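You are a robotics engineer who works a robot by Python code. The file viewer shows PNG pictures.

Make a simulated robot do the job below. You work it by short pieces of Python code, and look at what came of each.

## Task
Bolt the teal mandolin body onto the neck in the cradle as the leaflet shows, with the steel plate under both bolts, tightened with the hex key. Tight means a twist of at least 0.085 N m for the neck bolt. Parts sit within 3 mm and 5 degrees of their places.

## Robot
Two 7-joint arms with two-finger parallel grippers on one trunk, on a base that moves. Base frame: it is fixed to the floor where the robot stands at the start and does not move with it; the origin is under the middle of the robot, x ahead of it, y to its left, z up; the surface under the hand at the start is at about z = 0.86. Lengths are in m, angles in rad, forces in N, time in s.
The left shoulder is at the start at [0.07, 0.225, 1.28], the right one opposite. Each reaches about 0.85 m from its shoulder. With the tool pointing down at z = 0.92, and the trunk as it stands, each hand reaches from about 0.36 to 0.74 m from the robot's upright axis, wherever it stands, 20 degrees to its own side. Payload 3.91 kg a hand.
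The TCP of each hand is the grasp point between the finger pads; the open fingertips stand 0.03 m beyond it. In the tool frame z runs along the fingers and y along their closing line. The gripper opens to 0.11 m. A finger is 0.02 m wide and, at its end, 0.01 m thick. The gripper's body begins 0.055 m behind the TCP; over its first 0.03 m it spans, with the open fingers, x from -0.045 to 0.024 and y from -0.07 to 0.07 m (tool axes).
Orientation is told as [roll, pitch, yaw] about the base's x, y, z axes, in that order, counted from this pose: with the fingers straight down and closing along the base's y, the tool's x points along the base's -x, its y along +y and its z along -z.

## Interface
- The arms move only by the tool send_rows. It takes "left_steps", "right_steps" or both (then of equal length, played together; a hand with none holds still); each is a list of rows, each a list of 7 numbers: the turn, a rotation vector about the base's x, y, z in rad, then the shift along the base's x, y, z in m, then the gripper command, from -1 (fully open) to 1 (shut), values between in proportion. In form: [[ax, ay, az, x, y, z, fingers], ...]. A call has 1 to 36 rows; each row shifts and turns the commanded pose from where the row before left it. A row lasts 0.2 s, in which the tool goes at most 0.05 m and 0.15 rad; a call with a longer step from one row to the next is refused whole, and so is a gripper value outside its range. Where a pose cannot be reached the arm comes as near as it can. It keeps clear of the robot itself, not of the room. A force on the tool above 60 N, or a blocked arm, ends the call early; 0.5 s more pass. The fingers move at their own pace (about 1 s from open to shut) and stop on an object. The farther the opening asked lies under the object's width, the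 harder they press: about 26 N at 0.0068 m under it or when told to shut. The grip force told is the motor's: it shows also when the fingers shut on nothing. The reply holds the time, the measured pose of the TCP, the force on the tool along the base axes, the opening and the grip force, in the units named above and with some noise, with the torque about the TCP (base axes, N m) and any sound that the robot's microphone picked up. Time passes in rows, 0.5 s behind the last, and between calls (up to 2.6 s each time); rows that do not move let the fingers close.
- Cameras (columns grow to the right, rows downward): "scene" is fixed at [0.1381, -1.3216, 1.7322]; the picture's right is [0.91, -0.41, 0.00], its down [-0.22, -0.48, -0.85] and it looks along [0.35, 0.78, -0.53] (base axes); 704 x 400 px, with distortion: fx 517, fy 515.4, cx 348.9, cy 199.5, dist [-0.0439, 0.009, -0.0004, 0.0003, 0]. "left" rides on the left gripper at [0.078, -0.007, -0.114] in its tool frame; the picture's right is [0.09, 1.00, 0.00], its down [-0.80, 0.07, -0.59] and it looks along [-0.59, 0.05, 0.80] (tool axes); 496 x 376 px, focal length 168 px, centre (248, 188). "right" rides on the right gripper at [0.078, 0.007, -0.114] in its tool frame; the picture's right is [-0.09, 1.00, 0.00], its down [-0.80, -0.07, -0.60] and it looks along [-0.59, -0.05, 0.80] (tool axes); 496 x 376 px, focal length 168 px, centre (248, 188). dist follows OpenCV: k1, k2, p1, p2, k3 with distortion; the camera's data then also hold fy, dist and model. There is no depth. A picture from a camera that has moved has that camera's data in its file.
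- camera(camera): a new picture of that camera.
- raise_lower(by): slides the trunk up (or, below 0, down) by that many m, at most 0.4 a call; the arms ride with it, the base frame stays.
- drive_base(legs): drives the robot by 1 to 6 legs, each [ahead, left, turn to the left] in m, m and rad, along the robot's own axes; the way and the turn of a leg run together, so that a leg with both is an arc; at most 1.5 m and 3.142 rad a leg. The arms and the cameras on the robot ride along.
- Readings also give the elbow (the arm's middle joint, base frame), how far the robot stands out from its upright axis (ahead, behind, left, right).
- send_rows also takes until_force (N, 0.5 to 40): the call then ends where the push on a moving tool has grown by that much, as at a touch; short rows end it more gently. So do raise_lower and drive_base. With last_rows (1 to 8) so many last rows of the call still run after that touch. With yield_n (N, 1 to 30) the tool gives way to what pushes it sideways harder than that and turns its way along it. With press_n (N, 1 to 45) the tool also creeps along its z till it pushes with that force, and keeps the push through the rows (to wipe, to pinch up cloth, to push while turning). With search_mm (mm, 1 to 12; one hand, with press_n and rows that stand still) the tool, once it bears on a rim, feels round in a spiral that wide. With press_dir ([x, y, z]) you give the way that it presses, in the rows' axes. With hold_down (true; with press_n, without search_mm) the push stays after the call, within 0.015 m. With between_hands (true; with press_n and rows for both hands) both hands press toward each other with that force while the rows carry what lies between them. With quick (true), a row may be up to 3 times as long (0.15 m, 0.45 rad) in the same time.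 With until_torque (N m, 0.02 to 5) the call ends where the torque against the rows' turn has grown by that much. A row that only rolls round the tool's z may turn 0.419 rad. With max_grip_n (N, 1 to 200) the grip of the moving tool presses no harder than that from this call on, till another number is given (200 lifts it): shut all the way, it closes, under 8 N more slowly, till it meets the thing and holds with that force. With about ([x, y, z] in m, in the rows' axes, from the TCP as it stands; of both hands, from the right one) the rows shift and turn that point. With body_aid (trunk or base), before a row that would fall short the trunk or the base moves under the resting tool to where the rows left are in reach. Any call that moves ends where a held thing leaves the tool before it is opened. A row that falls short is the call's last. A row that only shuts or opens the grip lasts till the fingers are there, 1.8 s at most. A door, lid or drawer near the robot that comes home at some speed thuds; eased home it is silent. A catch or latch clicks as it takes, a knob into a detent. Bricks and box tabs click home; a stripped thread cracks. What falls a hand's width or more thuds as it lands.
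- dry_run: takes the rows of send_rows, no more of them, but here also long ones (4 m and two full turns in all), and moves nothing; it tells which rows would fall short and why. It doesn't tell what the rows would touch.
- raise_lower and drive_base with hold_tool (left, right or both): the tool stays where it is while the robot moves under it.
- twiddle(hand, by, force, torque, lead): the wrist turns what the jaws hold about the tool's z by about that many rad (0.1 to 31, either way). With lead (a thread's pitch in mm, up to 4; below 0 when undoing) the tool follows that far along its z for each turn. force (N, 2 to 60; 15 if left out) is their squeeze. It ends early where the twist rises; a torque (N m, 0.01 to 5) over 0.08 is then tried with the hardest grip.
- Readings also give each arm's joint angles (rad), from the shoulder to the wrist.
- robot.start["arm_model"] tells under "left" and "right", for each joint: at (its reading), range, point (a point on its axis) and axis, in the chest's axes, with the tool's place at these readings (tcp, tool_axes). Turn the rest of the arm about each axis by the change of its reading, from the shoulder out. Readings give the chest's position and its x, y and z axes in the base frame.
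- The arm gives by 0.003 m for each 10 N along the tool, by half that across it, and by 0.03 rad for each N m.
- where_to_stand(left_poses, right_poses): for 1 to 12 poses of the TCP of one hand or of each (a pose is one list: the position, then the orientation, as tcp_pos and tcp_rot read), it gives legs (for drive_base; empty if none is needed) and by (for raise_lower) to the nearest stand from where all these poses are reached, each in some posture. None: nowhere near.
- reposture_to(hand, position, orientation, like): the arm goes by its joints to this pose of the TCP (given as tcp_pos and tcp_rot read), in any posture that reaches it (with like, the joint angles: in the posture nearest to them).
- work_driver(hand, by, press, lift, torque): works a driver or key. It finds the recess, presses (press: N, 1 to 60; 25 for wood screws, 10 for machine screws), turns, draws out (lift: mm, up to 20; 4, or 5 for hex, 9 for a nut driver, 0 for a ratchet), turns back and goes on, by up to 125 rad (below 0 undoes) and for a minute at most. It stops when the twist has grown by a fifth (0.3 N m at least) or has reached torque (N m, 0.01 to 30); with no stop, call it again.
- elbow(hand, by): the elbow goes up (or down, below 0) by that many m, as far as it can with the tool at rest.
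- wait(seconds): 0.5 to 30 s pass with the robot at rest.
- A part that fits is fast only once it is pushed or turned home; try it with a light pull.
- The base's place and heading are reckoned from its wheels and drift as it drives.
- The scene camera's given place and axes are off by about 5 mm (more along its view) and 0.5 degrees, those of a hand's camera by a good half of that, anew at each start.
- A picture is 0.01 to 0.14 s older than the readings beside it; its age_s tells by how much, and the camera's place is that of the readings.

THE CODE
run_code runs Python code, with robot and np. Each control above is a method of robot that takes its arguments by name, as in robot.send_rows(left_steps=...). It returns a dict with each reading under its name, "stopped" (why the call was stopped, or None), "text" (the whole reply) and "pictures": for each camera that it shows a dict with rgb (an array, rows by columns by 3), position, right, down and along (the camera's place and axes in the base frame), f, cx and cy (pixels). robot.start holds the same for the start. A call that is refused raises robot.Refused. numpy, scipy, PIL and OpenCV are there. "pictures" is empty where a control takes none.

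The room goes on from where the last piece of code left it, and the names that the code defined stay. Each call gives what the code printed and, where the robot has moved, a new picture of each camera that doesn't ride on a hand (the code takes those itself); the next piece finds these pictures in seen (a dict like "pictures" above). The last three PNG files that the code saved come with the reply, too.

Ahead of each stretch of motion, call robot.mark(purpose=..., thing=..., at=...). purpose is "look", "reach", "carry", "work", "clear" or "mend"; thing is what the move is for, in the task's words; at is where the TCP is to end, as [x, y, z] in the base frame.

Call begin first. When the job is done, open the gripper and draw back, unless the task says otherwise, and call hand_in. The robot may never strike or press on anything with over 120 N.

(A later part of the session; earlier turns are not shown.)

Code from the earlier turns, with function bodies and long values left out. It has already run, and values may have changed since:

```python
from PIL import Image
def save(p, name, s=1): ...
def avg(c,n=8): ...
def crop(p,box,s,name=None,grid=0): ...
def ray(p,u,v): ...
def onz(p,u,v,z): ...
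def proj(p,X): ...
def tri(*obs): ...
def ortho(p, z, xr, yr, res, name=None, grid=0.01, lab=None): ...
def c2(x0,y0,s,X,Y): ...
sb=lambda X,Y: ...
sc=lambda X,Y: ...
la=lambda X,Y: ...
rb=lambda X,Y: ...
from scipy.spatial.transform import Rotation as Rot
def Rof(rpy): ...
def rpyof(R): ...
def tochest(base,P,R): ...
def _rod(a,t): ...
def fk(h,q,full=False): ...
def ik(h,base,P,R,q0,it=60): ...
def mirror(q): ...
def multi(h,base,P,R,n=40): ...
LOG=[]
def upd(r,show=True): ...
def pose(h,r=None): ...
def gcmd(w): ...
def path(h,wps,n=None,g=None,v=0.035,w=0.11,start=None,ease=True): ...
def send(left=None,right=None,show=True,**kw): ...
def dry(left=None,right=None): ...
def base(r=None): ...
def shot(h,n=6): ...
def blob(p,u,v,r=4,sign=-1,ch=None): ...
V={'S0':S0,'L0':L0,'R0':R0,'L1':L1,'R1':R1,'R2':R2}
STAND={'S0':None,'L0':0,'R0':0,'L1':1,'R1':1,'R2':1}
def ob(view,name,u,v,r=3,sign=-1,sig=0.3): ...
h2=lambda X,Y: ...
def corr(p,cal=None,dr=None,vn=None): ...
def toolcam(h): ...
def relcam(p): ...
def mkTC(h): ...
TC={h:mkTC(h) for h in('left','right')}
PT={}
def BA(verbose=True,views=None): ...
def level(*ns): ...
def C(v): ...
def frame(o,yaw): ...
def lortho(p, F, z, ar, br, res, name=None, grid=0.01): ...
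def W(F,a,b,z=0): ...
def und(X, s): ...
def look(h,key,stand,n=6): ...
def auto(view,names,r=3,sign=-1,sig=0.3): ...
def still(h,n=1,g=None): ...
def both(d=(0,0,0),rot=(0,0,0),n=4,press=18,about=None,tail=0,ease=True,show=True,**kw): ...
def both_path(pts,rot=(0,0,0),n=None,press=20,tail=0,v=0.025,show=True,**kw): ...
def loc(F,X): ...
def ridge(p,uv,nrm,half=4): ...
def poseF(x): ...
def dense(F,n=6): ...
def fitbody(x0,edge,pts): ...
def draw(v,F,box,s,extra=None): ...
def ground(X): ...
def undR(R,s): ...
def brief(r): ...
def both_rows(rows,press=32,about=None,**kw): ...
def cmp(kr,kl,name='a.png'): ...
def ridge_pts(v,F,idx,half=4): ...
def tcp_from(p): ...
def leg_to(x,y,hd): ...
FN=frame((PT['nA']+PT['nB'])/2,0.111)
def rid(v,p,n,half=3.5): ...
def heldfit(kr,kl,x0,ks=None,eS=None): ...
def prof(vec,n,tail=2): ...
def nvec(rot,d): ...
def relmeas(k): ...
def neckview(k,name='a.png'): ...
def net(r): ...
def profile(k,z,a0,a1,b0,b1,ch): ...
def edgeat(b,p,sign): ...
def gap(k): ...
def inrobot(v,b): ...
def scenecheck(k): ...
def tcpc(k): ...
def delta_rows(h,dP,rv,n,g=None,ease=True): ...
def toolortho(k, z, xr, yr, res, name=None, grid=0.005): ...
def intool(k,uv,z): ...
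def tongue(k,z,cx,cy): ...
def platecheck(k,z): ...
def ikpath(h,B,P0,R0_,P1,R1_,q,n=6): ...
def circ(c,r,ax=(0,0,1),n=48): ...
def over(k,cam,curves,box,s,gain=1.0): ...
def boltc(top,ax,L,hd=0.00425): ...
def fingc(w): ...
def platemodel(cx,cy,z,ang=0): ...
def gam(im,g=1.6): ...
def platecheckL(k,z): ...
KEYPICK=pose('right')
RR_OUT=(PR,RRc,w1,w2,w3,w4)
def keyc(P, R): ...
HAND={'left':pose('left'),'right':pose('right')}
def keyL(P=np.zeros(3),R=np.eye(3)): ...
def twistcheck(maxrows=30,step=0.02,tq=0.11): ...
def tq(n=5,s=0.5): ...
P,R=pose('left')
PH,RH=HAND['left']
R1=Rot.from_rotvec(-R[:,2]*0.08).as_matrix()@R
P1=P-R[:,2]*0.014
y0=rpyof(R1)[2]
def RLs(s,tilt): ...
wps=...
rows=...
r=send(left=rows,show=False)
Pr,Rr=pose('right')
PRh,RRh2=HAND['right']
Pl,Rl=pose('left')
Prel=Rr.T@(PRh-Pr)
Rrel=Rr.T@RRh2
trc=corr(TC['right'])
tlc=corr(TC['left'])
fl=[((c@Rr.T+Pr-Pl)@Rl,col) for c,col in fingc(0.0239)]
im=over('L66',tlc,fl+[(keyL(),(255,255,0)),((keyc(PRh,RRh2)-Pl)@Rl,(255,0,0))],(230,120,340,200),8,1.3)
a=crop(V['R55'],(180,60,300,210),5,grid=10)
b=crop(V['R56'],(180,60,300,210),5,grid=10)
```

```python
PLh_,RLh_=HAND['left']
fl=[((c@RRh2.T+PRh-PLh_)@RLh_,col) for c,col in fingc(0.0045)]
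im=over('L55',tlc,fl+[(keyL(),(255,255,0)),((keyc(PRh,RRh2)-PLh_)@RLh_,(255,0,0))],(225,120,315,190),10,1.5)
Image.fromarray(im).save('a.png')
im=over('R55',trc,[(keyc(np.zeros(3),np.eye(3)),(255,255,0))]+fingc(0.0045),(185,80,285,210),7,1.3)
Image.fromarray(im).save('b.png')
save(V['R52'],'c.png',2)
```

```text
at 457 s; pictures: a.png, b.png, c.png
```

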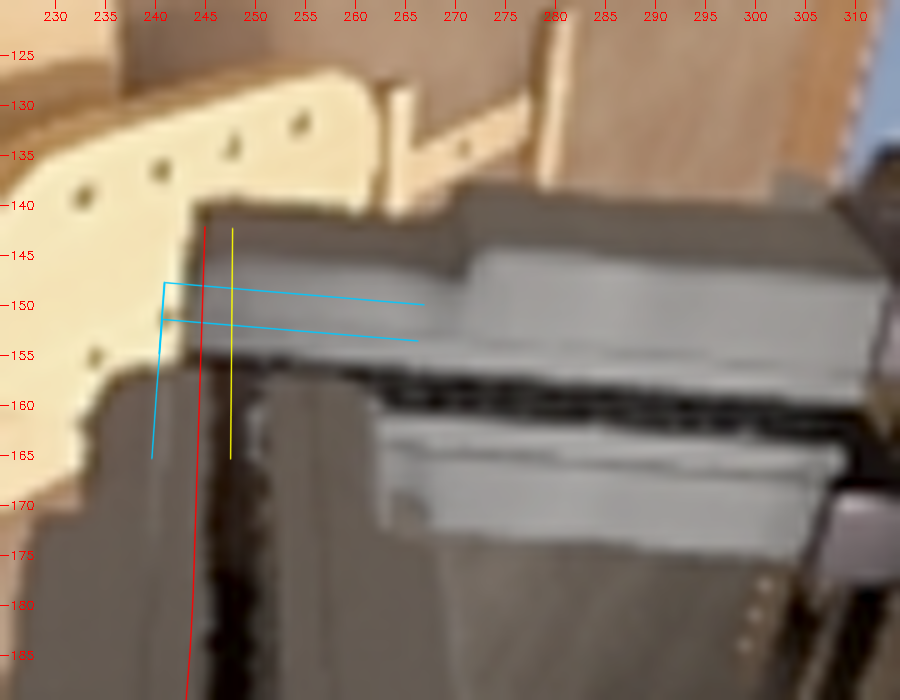

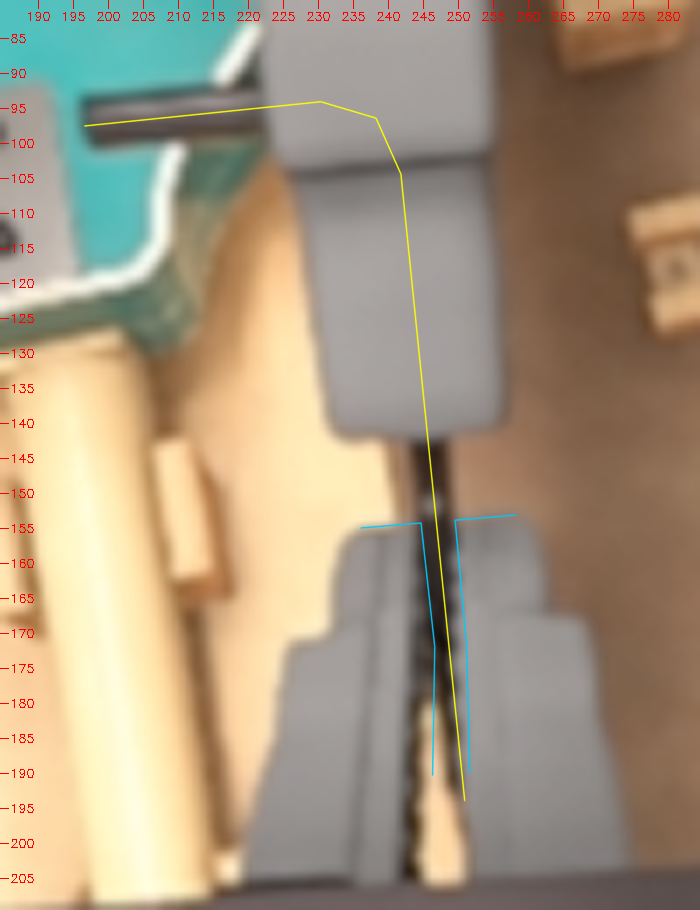

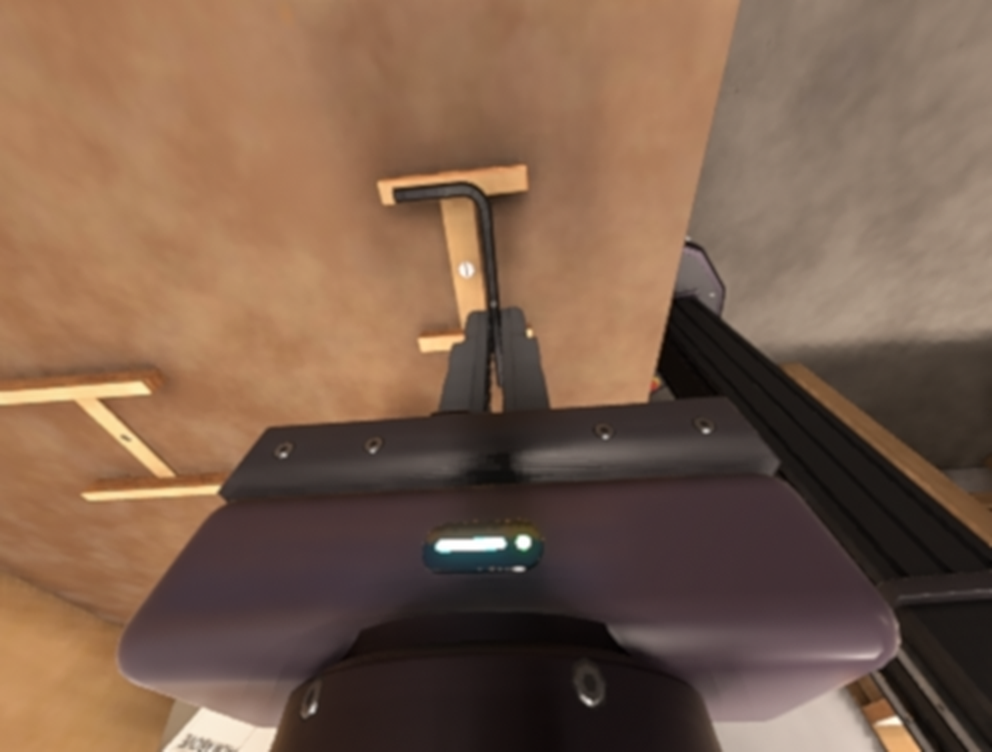

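```python
Pg=Pr+Rr@[0.0005,0.0003,0.0497]
robot.mark(purpose='reach',thing='hex key in the left hand',at=Pg.tolist())
rows=path('right',[(Pg,Rr)],n=6)+still('right',1,1.0)
r=send(right=rows,show=False); brief(r)
look('right','R67',4); look('left','L67',4)
a=crop(V['R55'],(180,60,300,210),5,grid=10); b=crop(V['R67'],(180,60,300,210),5,grid=10)
Image.fromarray(np.hstack([a,b])).save('c.png')
a=crop(V['L55'],(225,120,315,190),7,grid=10); b=crop(V['L67'],(225,120,315,190),7,grid=10)
Image.fromarray(gam(np.hstack([a,b]),1.4)).save('b.png')
```

```text
t 459.2 stopped None
left [0.5418, -0.3097, 1.1087] [0.795, -0.003, 3.11] F [-1.0, 1.4, -0.1] T [-0.01, 0.11, -0.1] open 0.0045 26.0
right [0.5404, -0.3682, 1.0851] [-0.004, 0.778, -1.599] F [1.3, -1.6, 0.3] T [0.02, -0.04, 0.1] open 0.0046 26.5
at 459 s; pictures: scene, c.png, b.png
```

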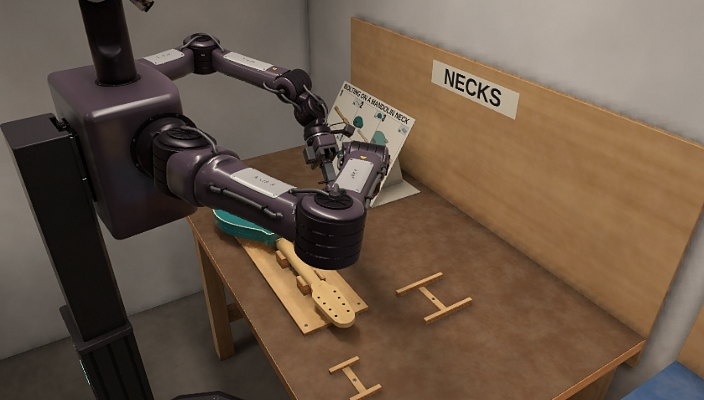

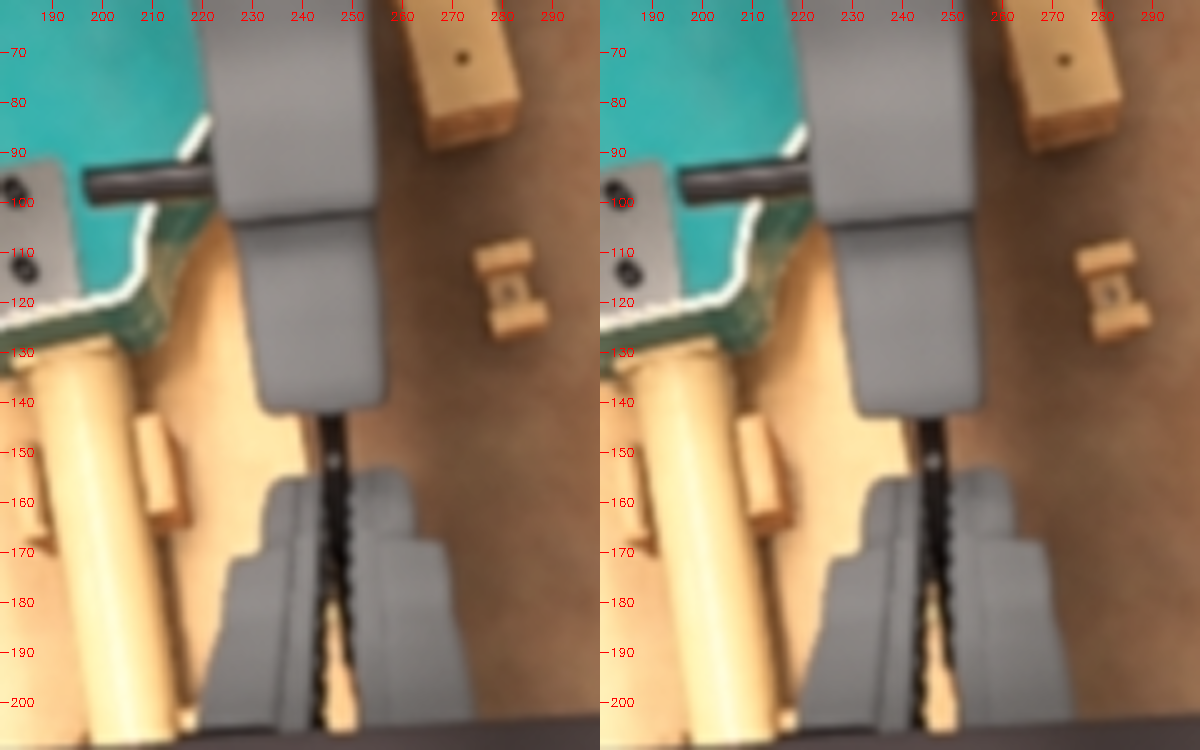

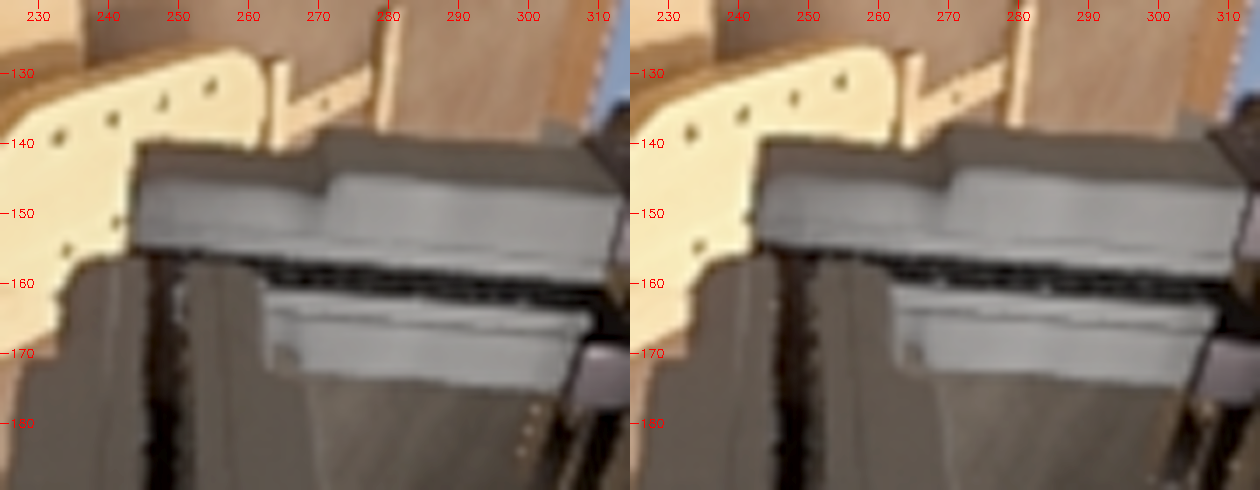

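```python
Pl,Rl=pose('left'); Pr,Rr=pose('right')
PR_,RRc_,w1_,w2_,w3_,w4_=RR_OUT
Pk,Rk=KEYPICK
Rk=Rof([0,0,1.676])
Pover=Pk+[0,0,0.014]
g3=gcmd(0.03)
Pl2=Pl-Rl[:,2]*0.14
lrows=still('left',1,g3)+path('left',[(Pl2,Rl)],n=8,g=g3,start=(Pl,Rl))
for i in range(6,9): lrows[i][6]=-1.0
rr=path('right',[w3_,w2_,w1_,(PR_,Rk),(Pover,Rk)],g=1.0,w=0.125,v=0.03)
print(len(rr),np.linalg.norm(np.array(rr)[:,:3],axis=1).max())
rrows=still('right',5,1.0)+rr
lrows+=still('left',len(rrows)-len(lrows),-1.0)
print(len(rrows))
d=dry(left=lrows,right=rrows)
```

```text
30 0.12346110966997172
35
every row is in reach
at 459 s; pictures: scene
```

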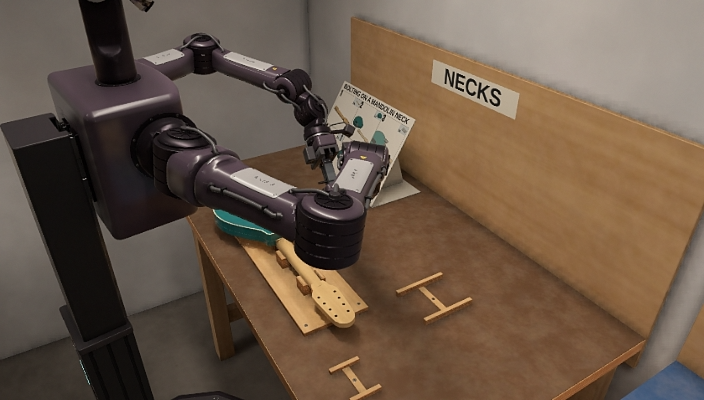

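```python
robot.mark(purpose='clear',thing='left hand lets go of the hex key',at=Pl2.tolist())
r=send(left=lrows[:1],show=False); brief(r)
assert r['left_opening']>0.02 and r['right_opening']>0.003
robot.mark(purpose='carry',thing='hex key back to its rest',at=Pover.tolist())
r=send(left=lrows[1:],right=rrows[1:],show=False); brief(r)
look('right','R68',4); look('left','L68',4)
save(V['L68'],'a.png',2)
a=crop(V['R51'],(170,60,300,210),5,grid=10); b=crop(V['R68'],(170,60,300,210),5,grid=10)
Image.fromarray(np.hstack([a,b])).save('c.png')
print(tcpc('R51')[0],tcpc('R52')[0],tcpc('R68')[0])
```

```text
t 460.2 stopped None
left [0.5423, -0.3092, 1.1084] [0.801, 0.004, 3.113] F [-0.14, 0.18, 0.15] T [0.01, 0.03, -0.01] open 0.0299 0.2
right [0.5401, -0.3679, 1.0851] [-0.006, 0.778, -1.601] F [0.34, -0.59, -0.14] T [0.0, 0.0, 0.01] open 0.0046 26.6
t 467.5 stopped None
left [0.5455, -0.2103, 1.2068] [0.799, 0.001, 3.116] F [0.5, -0.9, 0.6] T [0.02, -0.03, -0.01] open 0.1096 0.1
right [0.4128, -0.6675, 0.9087] [0.005, -0.007, 1.676] F [0.0, 0.2, -0.2] T [-0.02, -0.01, 0.0] open 0.0046 26.1
[ 0.417  -0.6687  0.8967] [ 0.4194 -0.6678  0.9327] [ 0.4174 -0.6651  0.9103]
at 467 s; pictures: scene, a.png, c.png
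```

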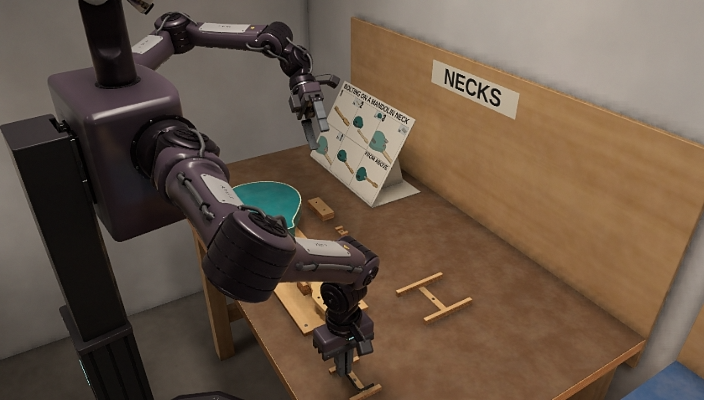

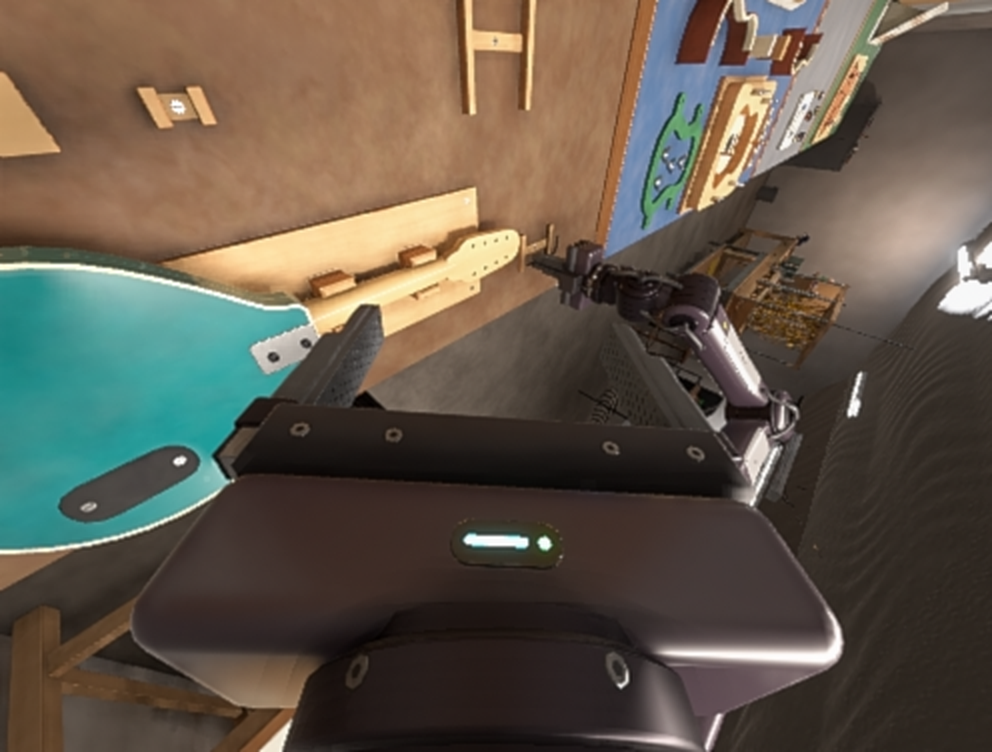

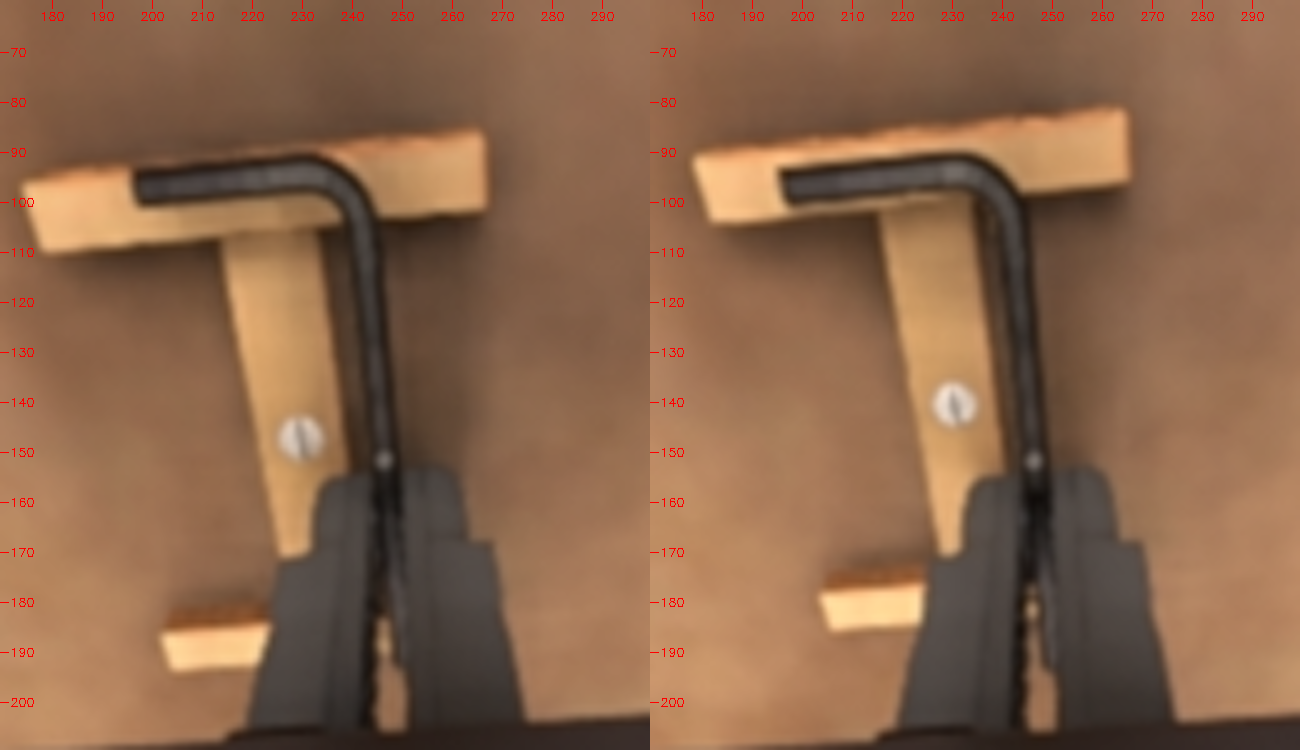

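```python
s0=blob(V['R51'],229.7,147.2,5,sign=1,ch=2); s1=blob(V['R68'],230.5,140.5,5,sign=1,ch=2); print(s0,s1)
for dz in(0.011,0.0132,0.015):
    print(dz,(intool('R68',s1,0.034+dz)-intool('R51',s0,0.034))*1000,(intool('R68',(178.5,90.7),0.0275+dz)-intool('R51',(174.3,96.5),0.0275))*1000,(intool('R68',(265,81.5),0.0275+dz)-intool('R51',(266.5,86.3),0.0275))*1000)
print(intool('R51',(174.3,96.5),0.0275),intool('R51',(178,110),0.0275),intool('R51',(267,101.5),0.0275))
```

```text
(229.13720573896086, 146.74522914054882) (230.11715828832573, 140.17324470294972)
0.011 [ 2.0648  0.267  11.    ] [ 2.4894  0.2855 11.    ] [ 2.1431 -0.131  11.    ]
0.0132 [ 1.2619 -0.0491 13.2   ] [ 2.3134 -0.5288 13.2   ] [ 1.9679  0.0401 13.2   ]
0.015 [ 0.605  -0.3078 15.    ] [ 2.1693 -1.195  15.    ] [ 1.8245  0.1801 15.    ]
[ 0.0613 -0.0493  0.0275] [ 0.0521 -0.0497  0.0275] [0.0519 0.0191 0.0275]
at 467 s; pictures: none, as the robot has not moved
```

```python
Pr,Rr=pose('right')
Pd=Pr+Rr@[0.0005,0,0]+[0,0,-0.0165]
robot.mark(purpose='carry',thing='hex key down onto its rest',at=(Pd+[0,0,0.003]).tolist())
rows=path('right',[(Pr+Rr@[0.0005,0,0]+[0,0,-0.009],Rk)],n=3,g=1.0,ease=False)+[[0,0,0,0,0,-0.0015,1.0]]*5
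r=send(right=rows,until_force=2.5,show=False); brief(r)
look('right','R69',4)
a=crop(V['R51'],(170,60,300,210),5,grid=10); b=crop(V['R69'],(170,60,300,210),5,grid=10)
Image.fromarray(np.hstack([a,b])).save('c.png')
```

```text
t 469.7 stopped stopped in row 8 (right hand): the force on the tool changed by as much as was asked; the commanded pose now lies on the row's line, as far along as the tool got
left [0.5456, -0.2105, 1.2068] [0.799, 0.001, 3.116] F [1.1, 0.1, 0.9] T [-0.03, -0.03, 0.02] open 0.1096 0.1
right [0.4127, -0.6688, 0.8963] [0.001, -0.001, 1.677] F [-0.2, -0.5, 0.3] T [0.0, 0.0, -0.03] open 0.0046 26.3
  ! stopped in row 8 (right hand): the force on the tool changed by as much as was asked; the commanded pose now lies on the row's line, as far along as the tool got
at 470 s; pictures: scene, c.png
```

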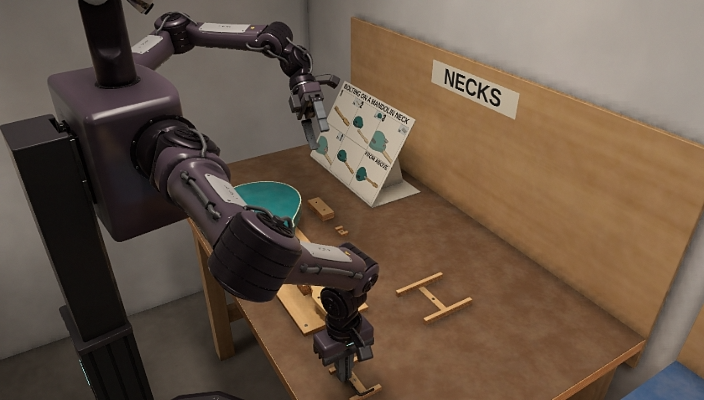

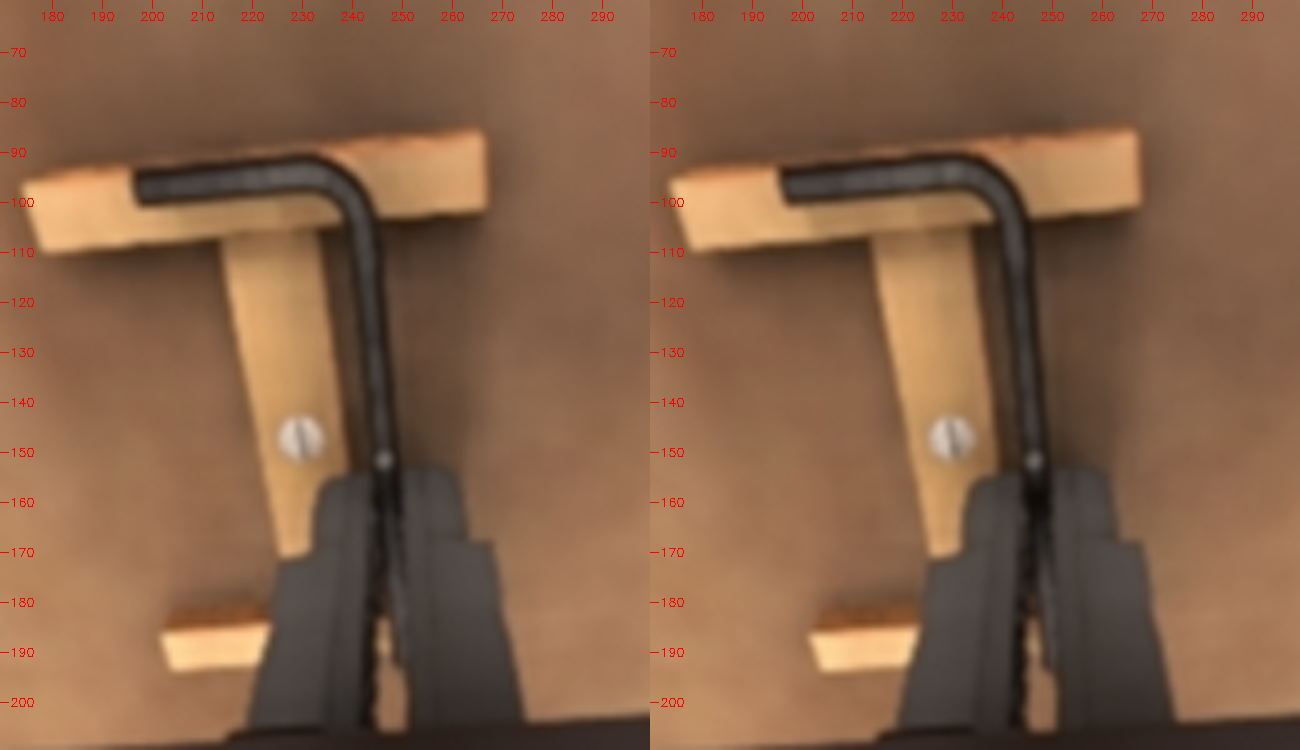

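```python
Pr,Rr=pose('right')
Pu=Pr+[0,0,0.17]
robot.mark(purpose='clear',thing='let go of the hex key',at=Pu.tolist())
g2=gcmd(0.02)
rows=still('right',1,g2)+path('right',[(Pu,Rr)],n=9,g=g2)
for i in range(4,len(rows)): rows[i][6]=-1.0
r=send(right=rows,show=False); brief(r)
look('right','R70',4); look('left','L70',4)
save(V['R70'],'a.png',2)
crop(V['L70'],(0,90,280,290),4,'b.png')
S=avg('scene',4); save(S,'c.png',2)
```

```text
t 472.6 stopped None
left [0.5454, -0.2105, 1.2065] [0.799, 0.001, 3.116] F [-0.3, 0.3, 0.0] T [0.0, -0.01, -0.01] open 0.1096 0.1
right [0.4145, -0.6683, 1.0653] [0.003, 0.001, 1.675] F [-0.3, -0.4, -0.4] T [-0.02, 0.0, 0.02] open 0.1099 0.1
at 473 s; pictures: scene, a.png, b.png, c.png
```

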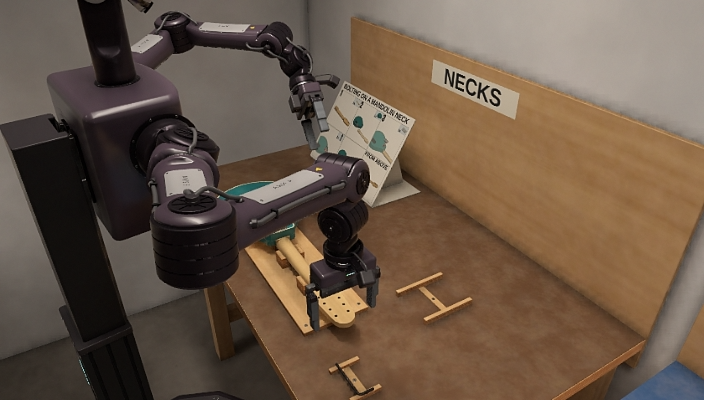

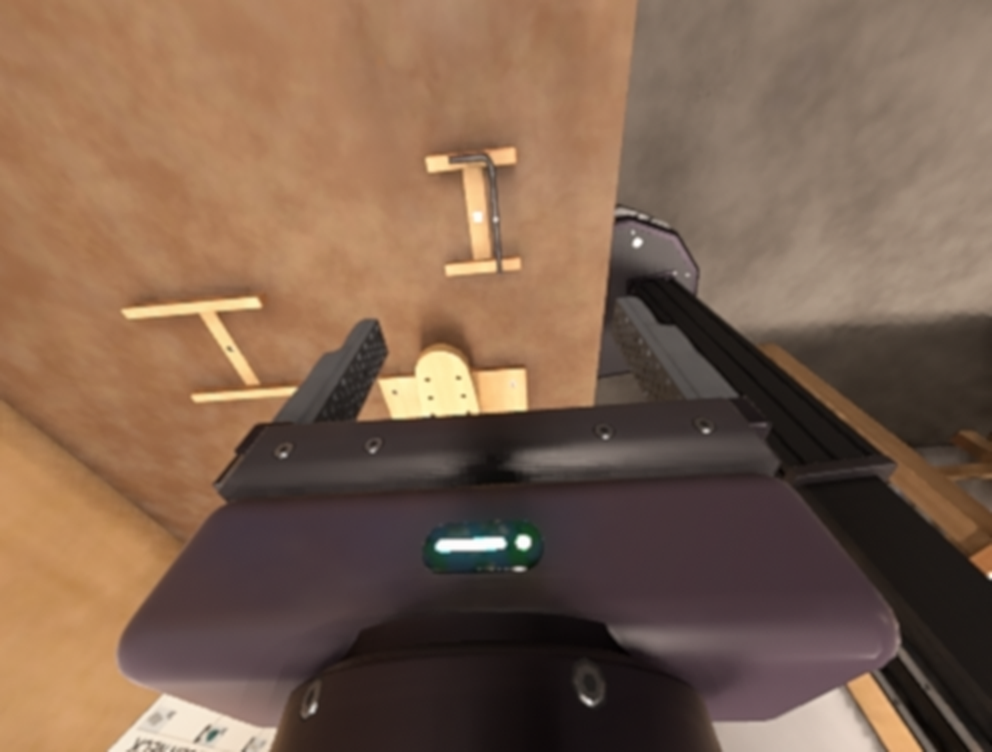

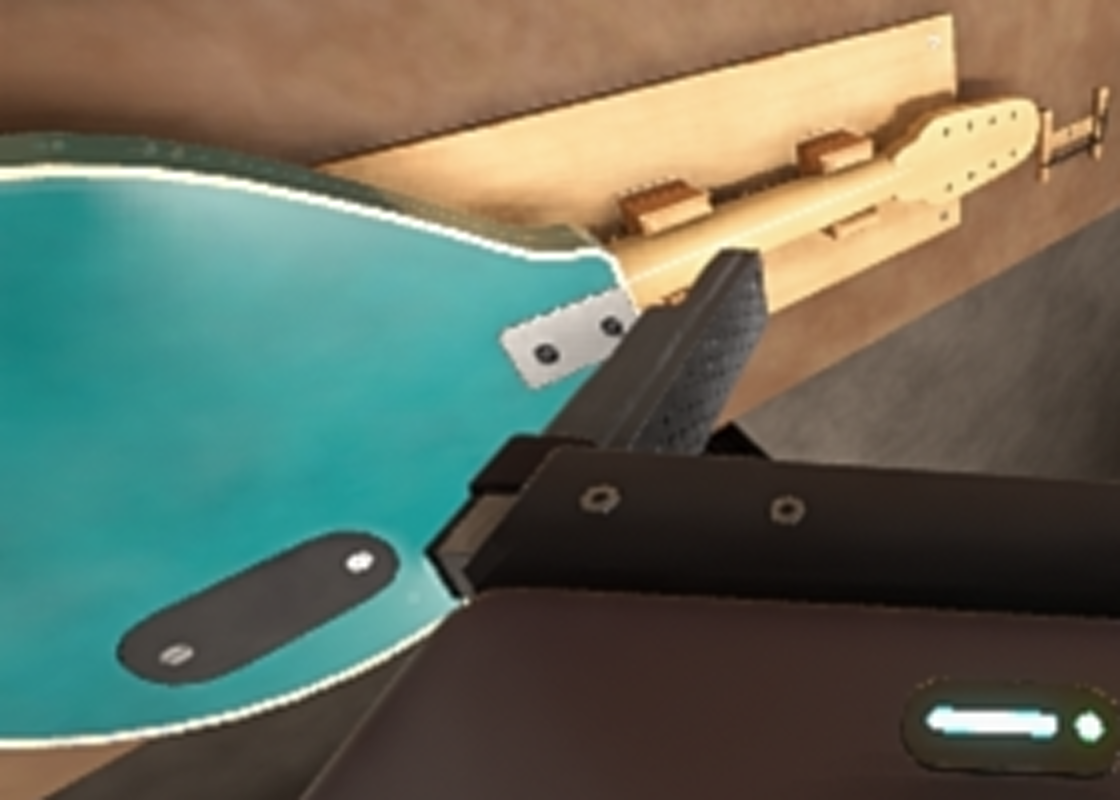

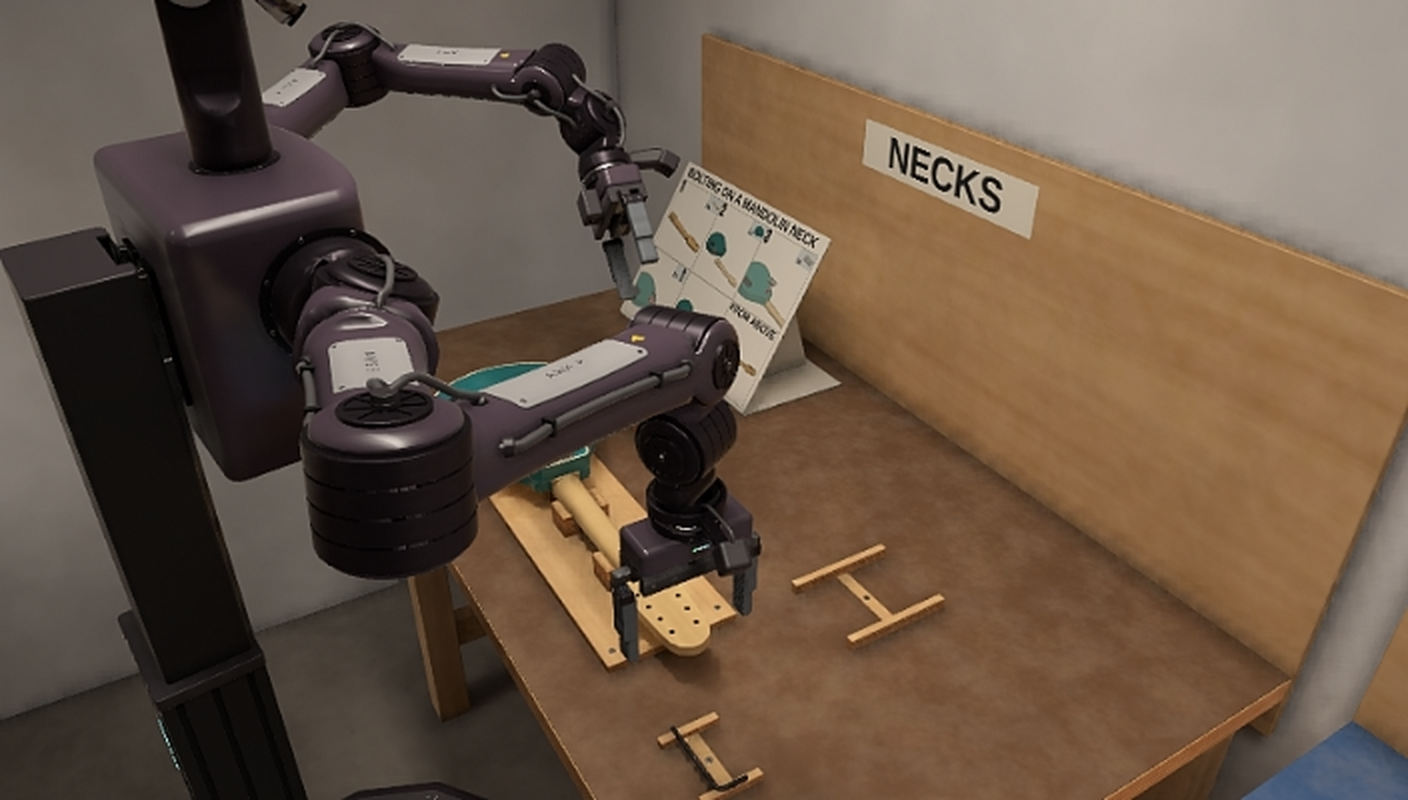

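```python
s0=robot.start['pictures']['scene']
a=crop(s0,(190,70,500,400),2); b=crop(S,(190,70,500,400),2)
Image.fromarray(gam(np.hstack([a,b]),1.2)).save('a.png')
a=crop(s0,(250,220,400,400),4); b=crop(S,(250,220,400,400),4)
Image.fromarray(gam(np.hstack([a,b]),1.2)).save('b.png')
a=crop(V['L66'],(40,185,140,265),7); b=crop(V['R66'],(160,70,230,140),8)
Image.fromarray(gam(np.hstack([a,b]),1.2)).save('c.png')
print([ (l['time'],[x for x in l['text'].split('\n') if any(w in x.lower() for w in('sound','crack','thud','click'))]) for l in LOG if any(w in l['text'].lower() for w in('sound','crack','thud','click'))])
```

```text
[]
at 473 s; pictures: a.png, b.png, c.png
```

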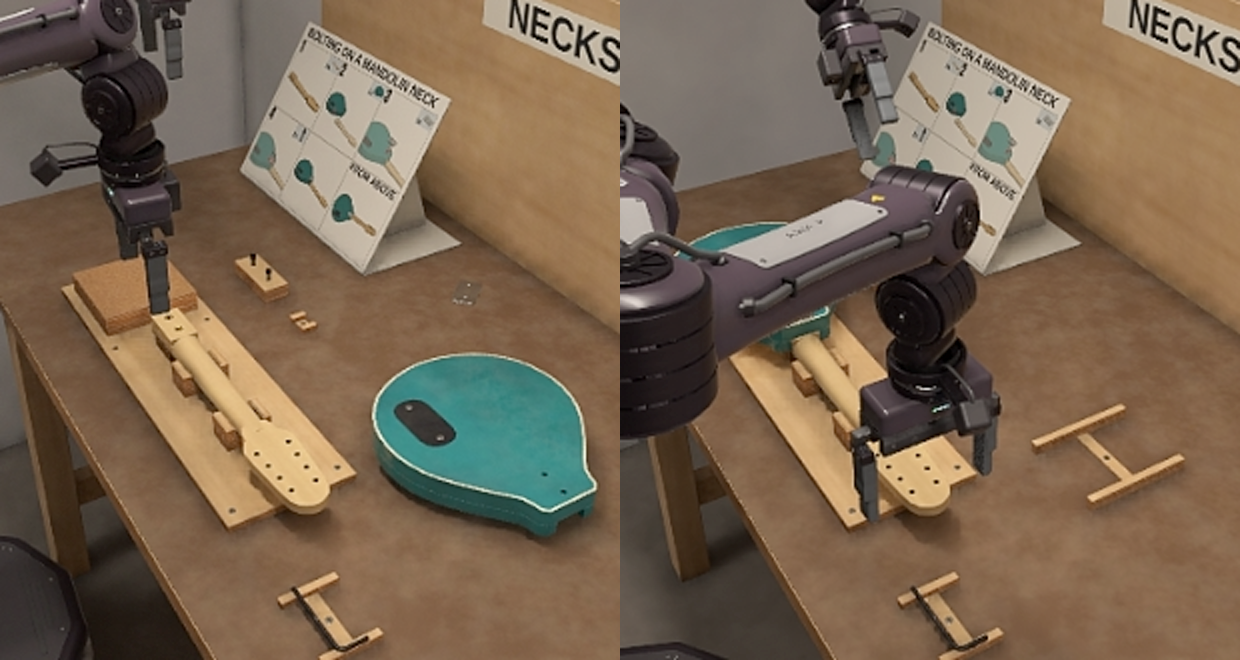

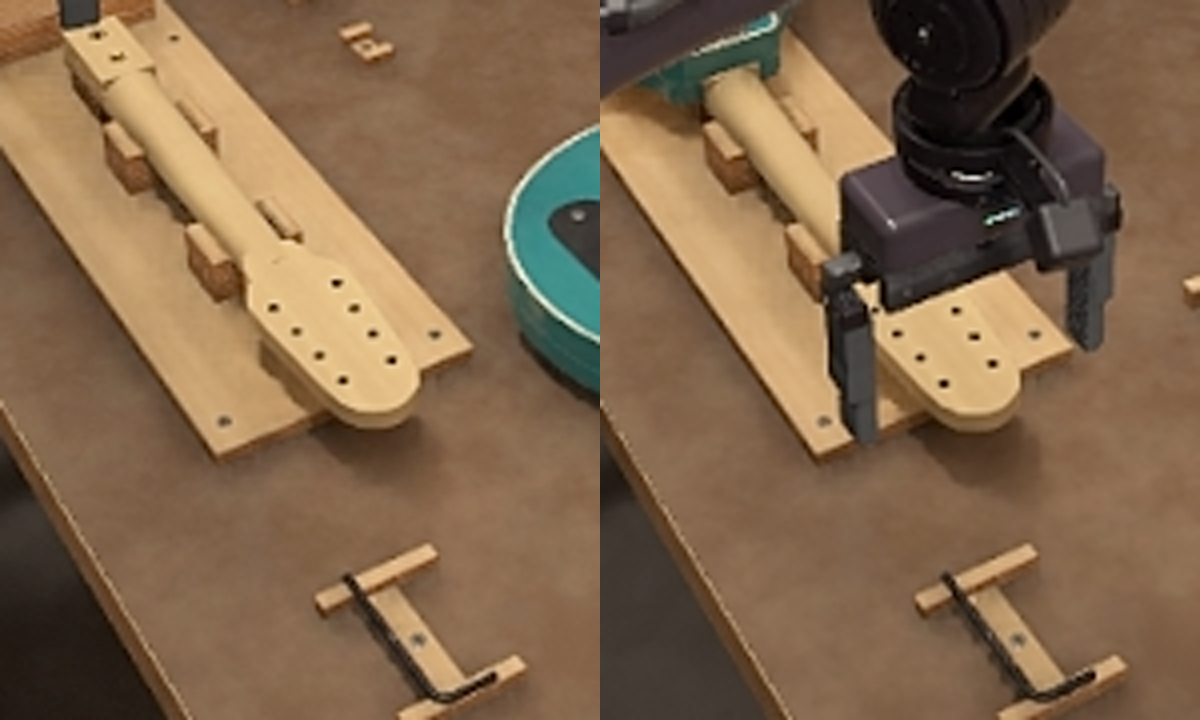

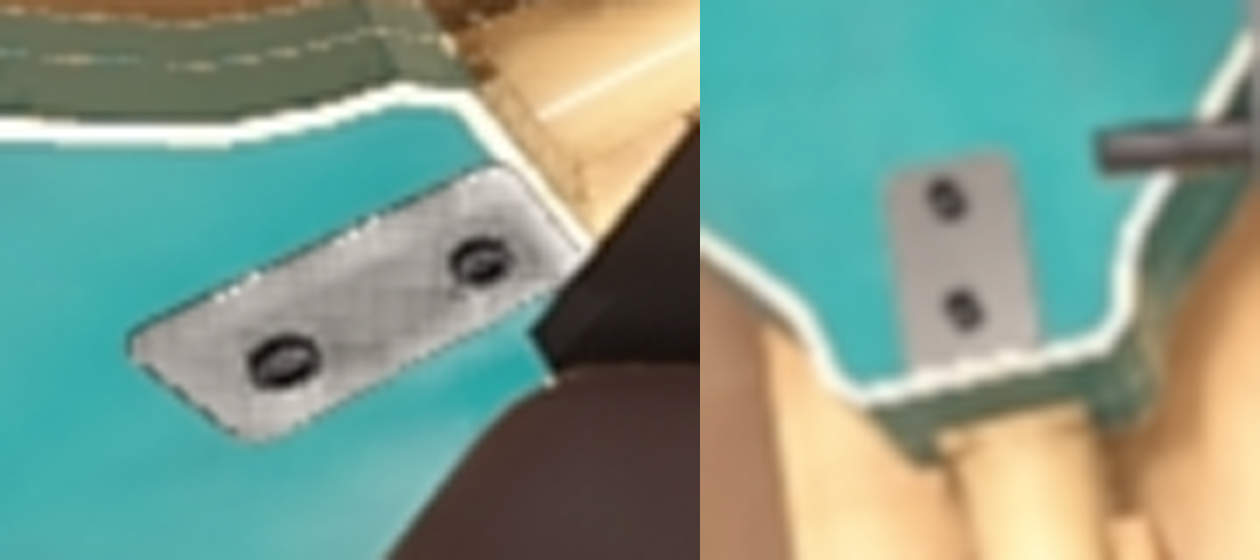

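```python
S=avg('scene',8); V['Sfin']=S; STAND['Sfin']=None
ks=[k for k in V if V[k].get('cam')=='scene']; print(ks, [STAND[k] for k in ks])
k0=ks[0]; q=C(k0)
for n in ['h%d'%i for i in range(1,9)]+['s3','s4']:
    u,v=proj(q,PT[n])[0]
    b0=blob(V[k0],u,v,3); b1=blob(S,u,v+0.5,3)
    d=loc(FN,onz(q,*b1,PT[n][2]))-loc(FN,onz(q,*b0,PT[n][2]))
    print(n,np.round(b0,2),np.round(np.subtract(b1,b0),2),(d*1000).round(2))
for k in ks[1:-1]:
    try: scenecheck(k)
    except Exception as e: print(k,e)
```

```text
['S0', 'S6', 'S7', 'S8', 'S12', 'S13', 'S20', 'S30', 'S32', 'S36', 'S37'] [None, None, None, None, None, None, None, None, None, None, None]
h1 [317.82 296.5 ] [-2.59  1.97] [-8.21 -2.85 -0.  ]
h2 [323.57 302.43] [0.24 0.53] [-0.35 -1.81  0.  ]
h3 [329.36 308.47] [0.28 0.49] [-0.22 -1.69  0.  ]
h4 [335.31 314.63] [0.17 0.85] [-0.97 -2.49  0.  ]
h5 [333.7  290.31] [-0.86  2.2 ] [-5.44 -5.64  0.  ]
h6 [338.13 296.6 ] [0.35 0.64] [-0.39 -2.3  -0.  ]
h7 [342.76 302.96] [0.38 0.75] [-0.49 -2.56  0.  ]
h8 [347.48 309.61] [0.17 0.87] [-1.08 -2.56 -0.  ]
s3 [358.22 303.25] [-0.   -0.01] [0.01 0.02 0.  ]
s4 [305.61 324.87] [ 0.03 -0.02] [0.09 0.03 0.  ]
S6 head [-0.05  0.07  0.  ] +- [0.16 0.08 0.  ] board [[0.14, -0.24, 0.0], [0.04, 0.05, 0.0]]
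S7 head [-0.05  0.06 -0.  ] +- [0.17 0.09 0.  ] board [[0.13, -0.23, 0.0], [0.03, 0.04, 0.0]]
S8 head [-0.05  0.07 -0.  ] +- [0.16 0.08 0.  ] board [[0.09, -0.18, 0.0], [0.04, 0.03, 0.0]]
S12 head [-0.05  0.06 -0.  ] +- [0.16 0.09 0.  ] board [[0.05, -0.27, -0.0], [0.04, 0.05, 0.0]]
S13 head [-0.03  0.07  0.  ] +- [0.17 0.08 0.  ] board [[0.02, -0.3, 0.0], [0.0, -0.0, 0.0]]
S20 head [-0.79 -1.5   0.  ] +- [0.21 0.36 0.  ] board [[0.04, -0.29, 0.0], [0.03, 0.01, 0.0]]
S30 head [ 1.11  0.54 -0.  ] +- [4.12 5.91 0.  ] board [[8.76, 5.58, 0.0], [0.06, 0.06, 0.0]]
S32 head [1.72 0.84 0.  ] +- [3.46 7.1  0.  ] board [[8.46, 5.69, 0.0], [0.04, 0.07, 0.0]]
S36 head [2.51 1.12 0.  ] +- [3.83 6.24 0.  ] board [[9.08, 4.71, 0.0], [0.04, 0.06, -0.0]]
at 473 s; pictures: none, as the robot has not moved
```

Request:
hand_in()

```text
Handed in.
```

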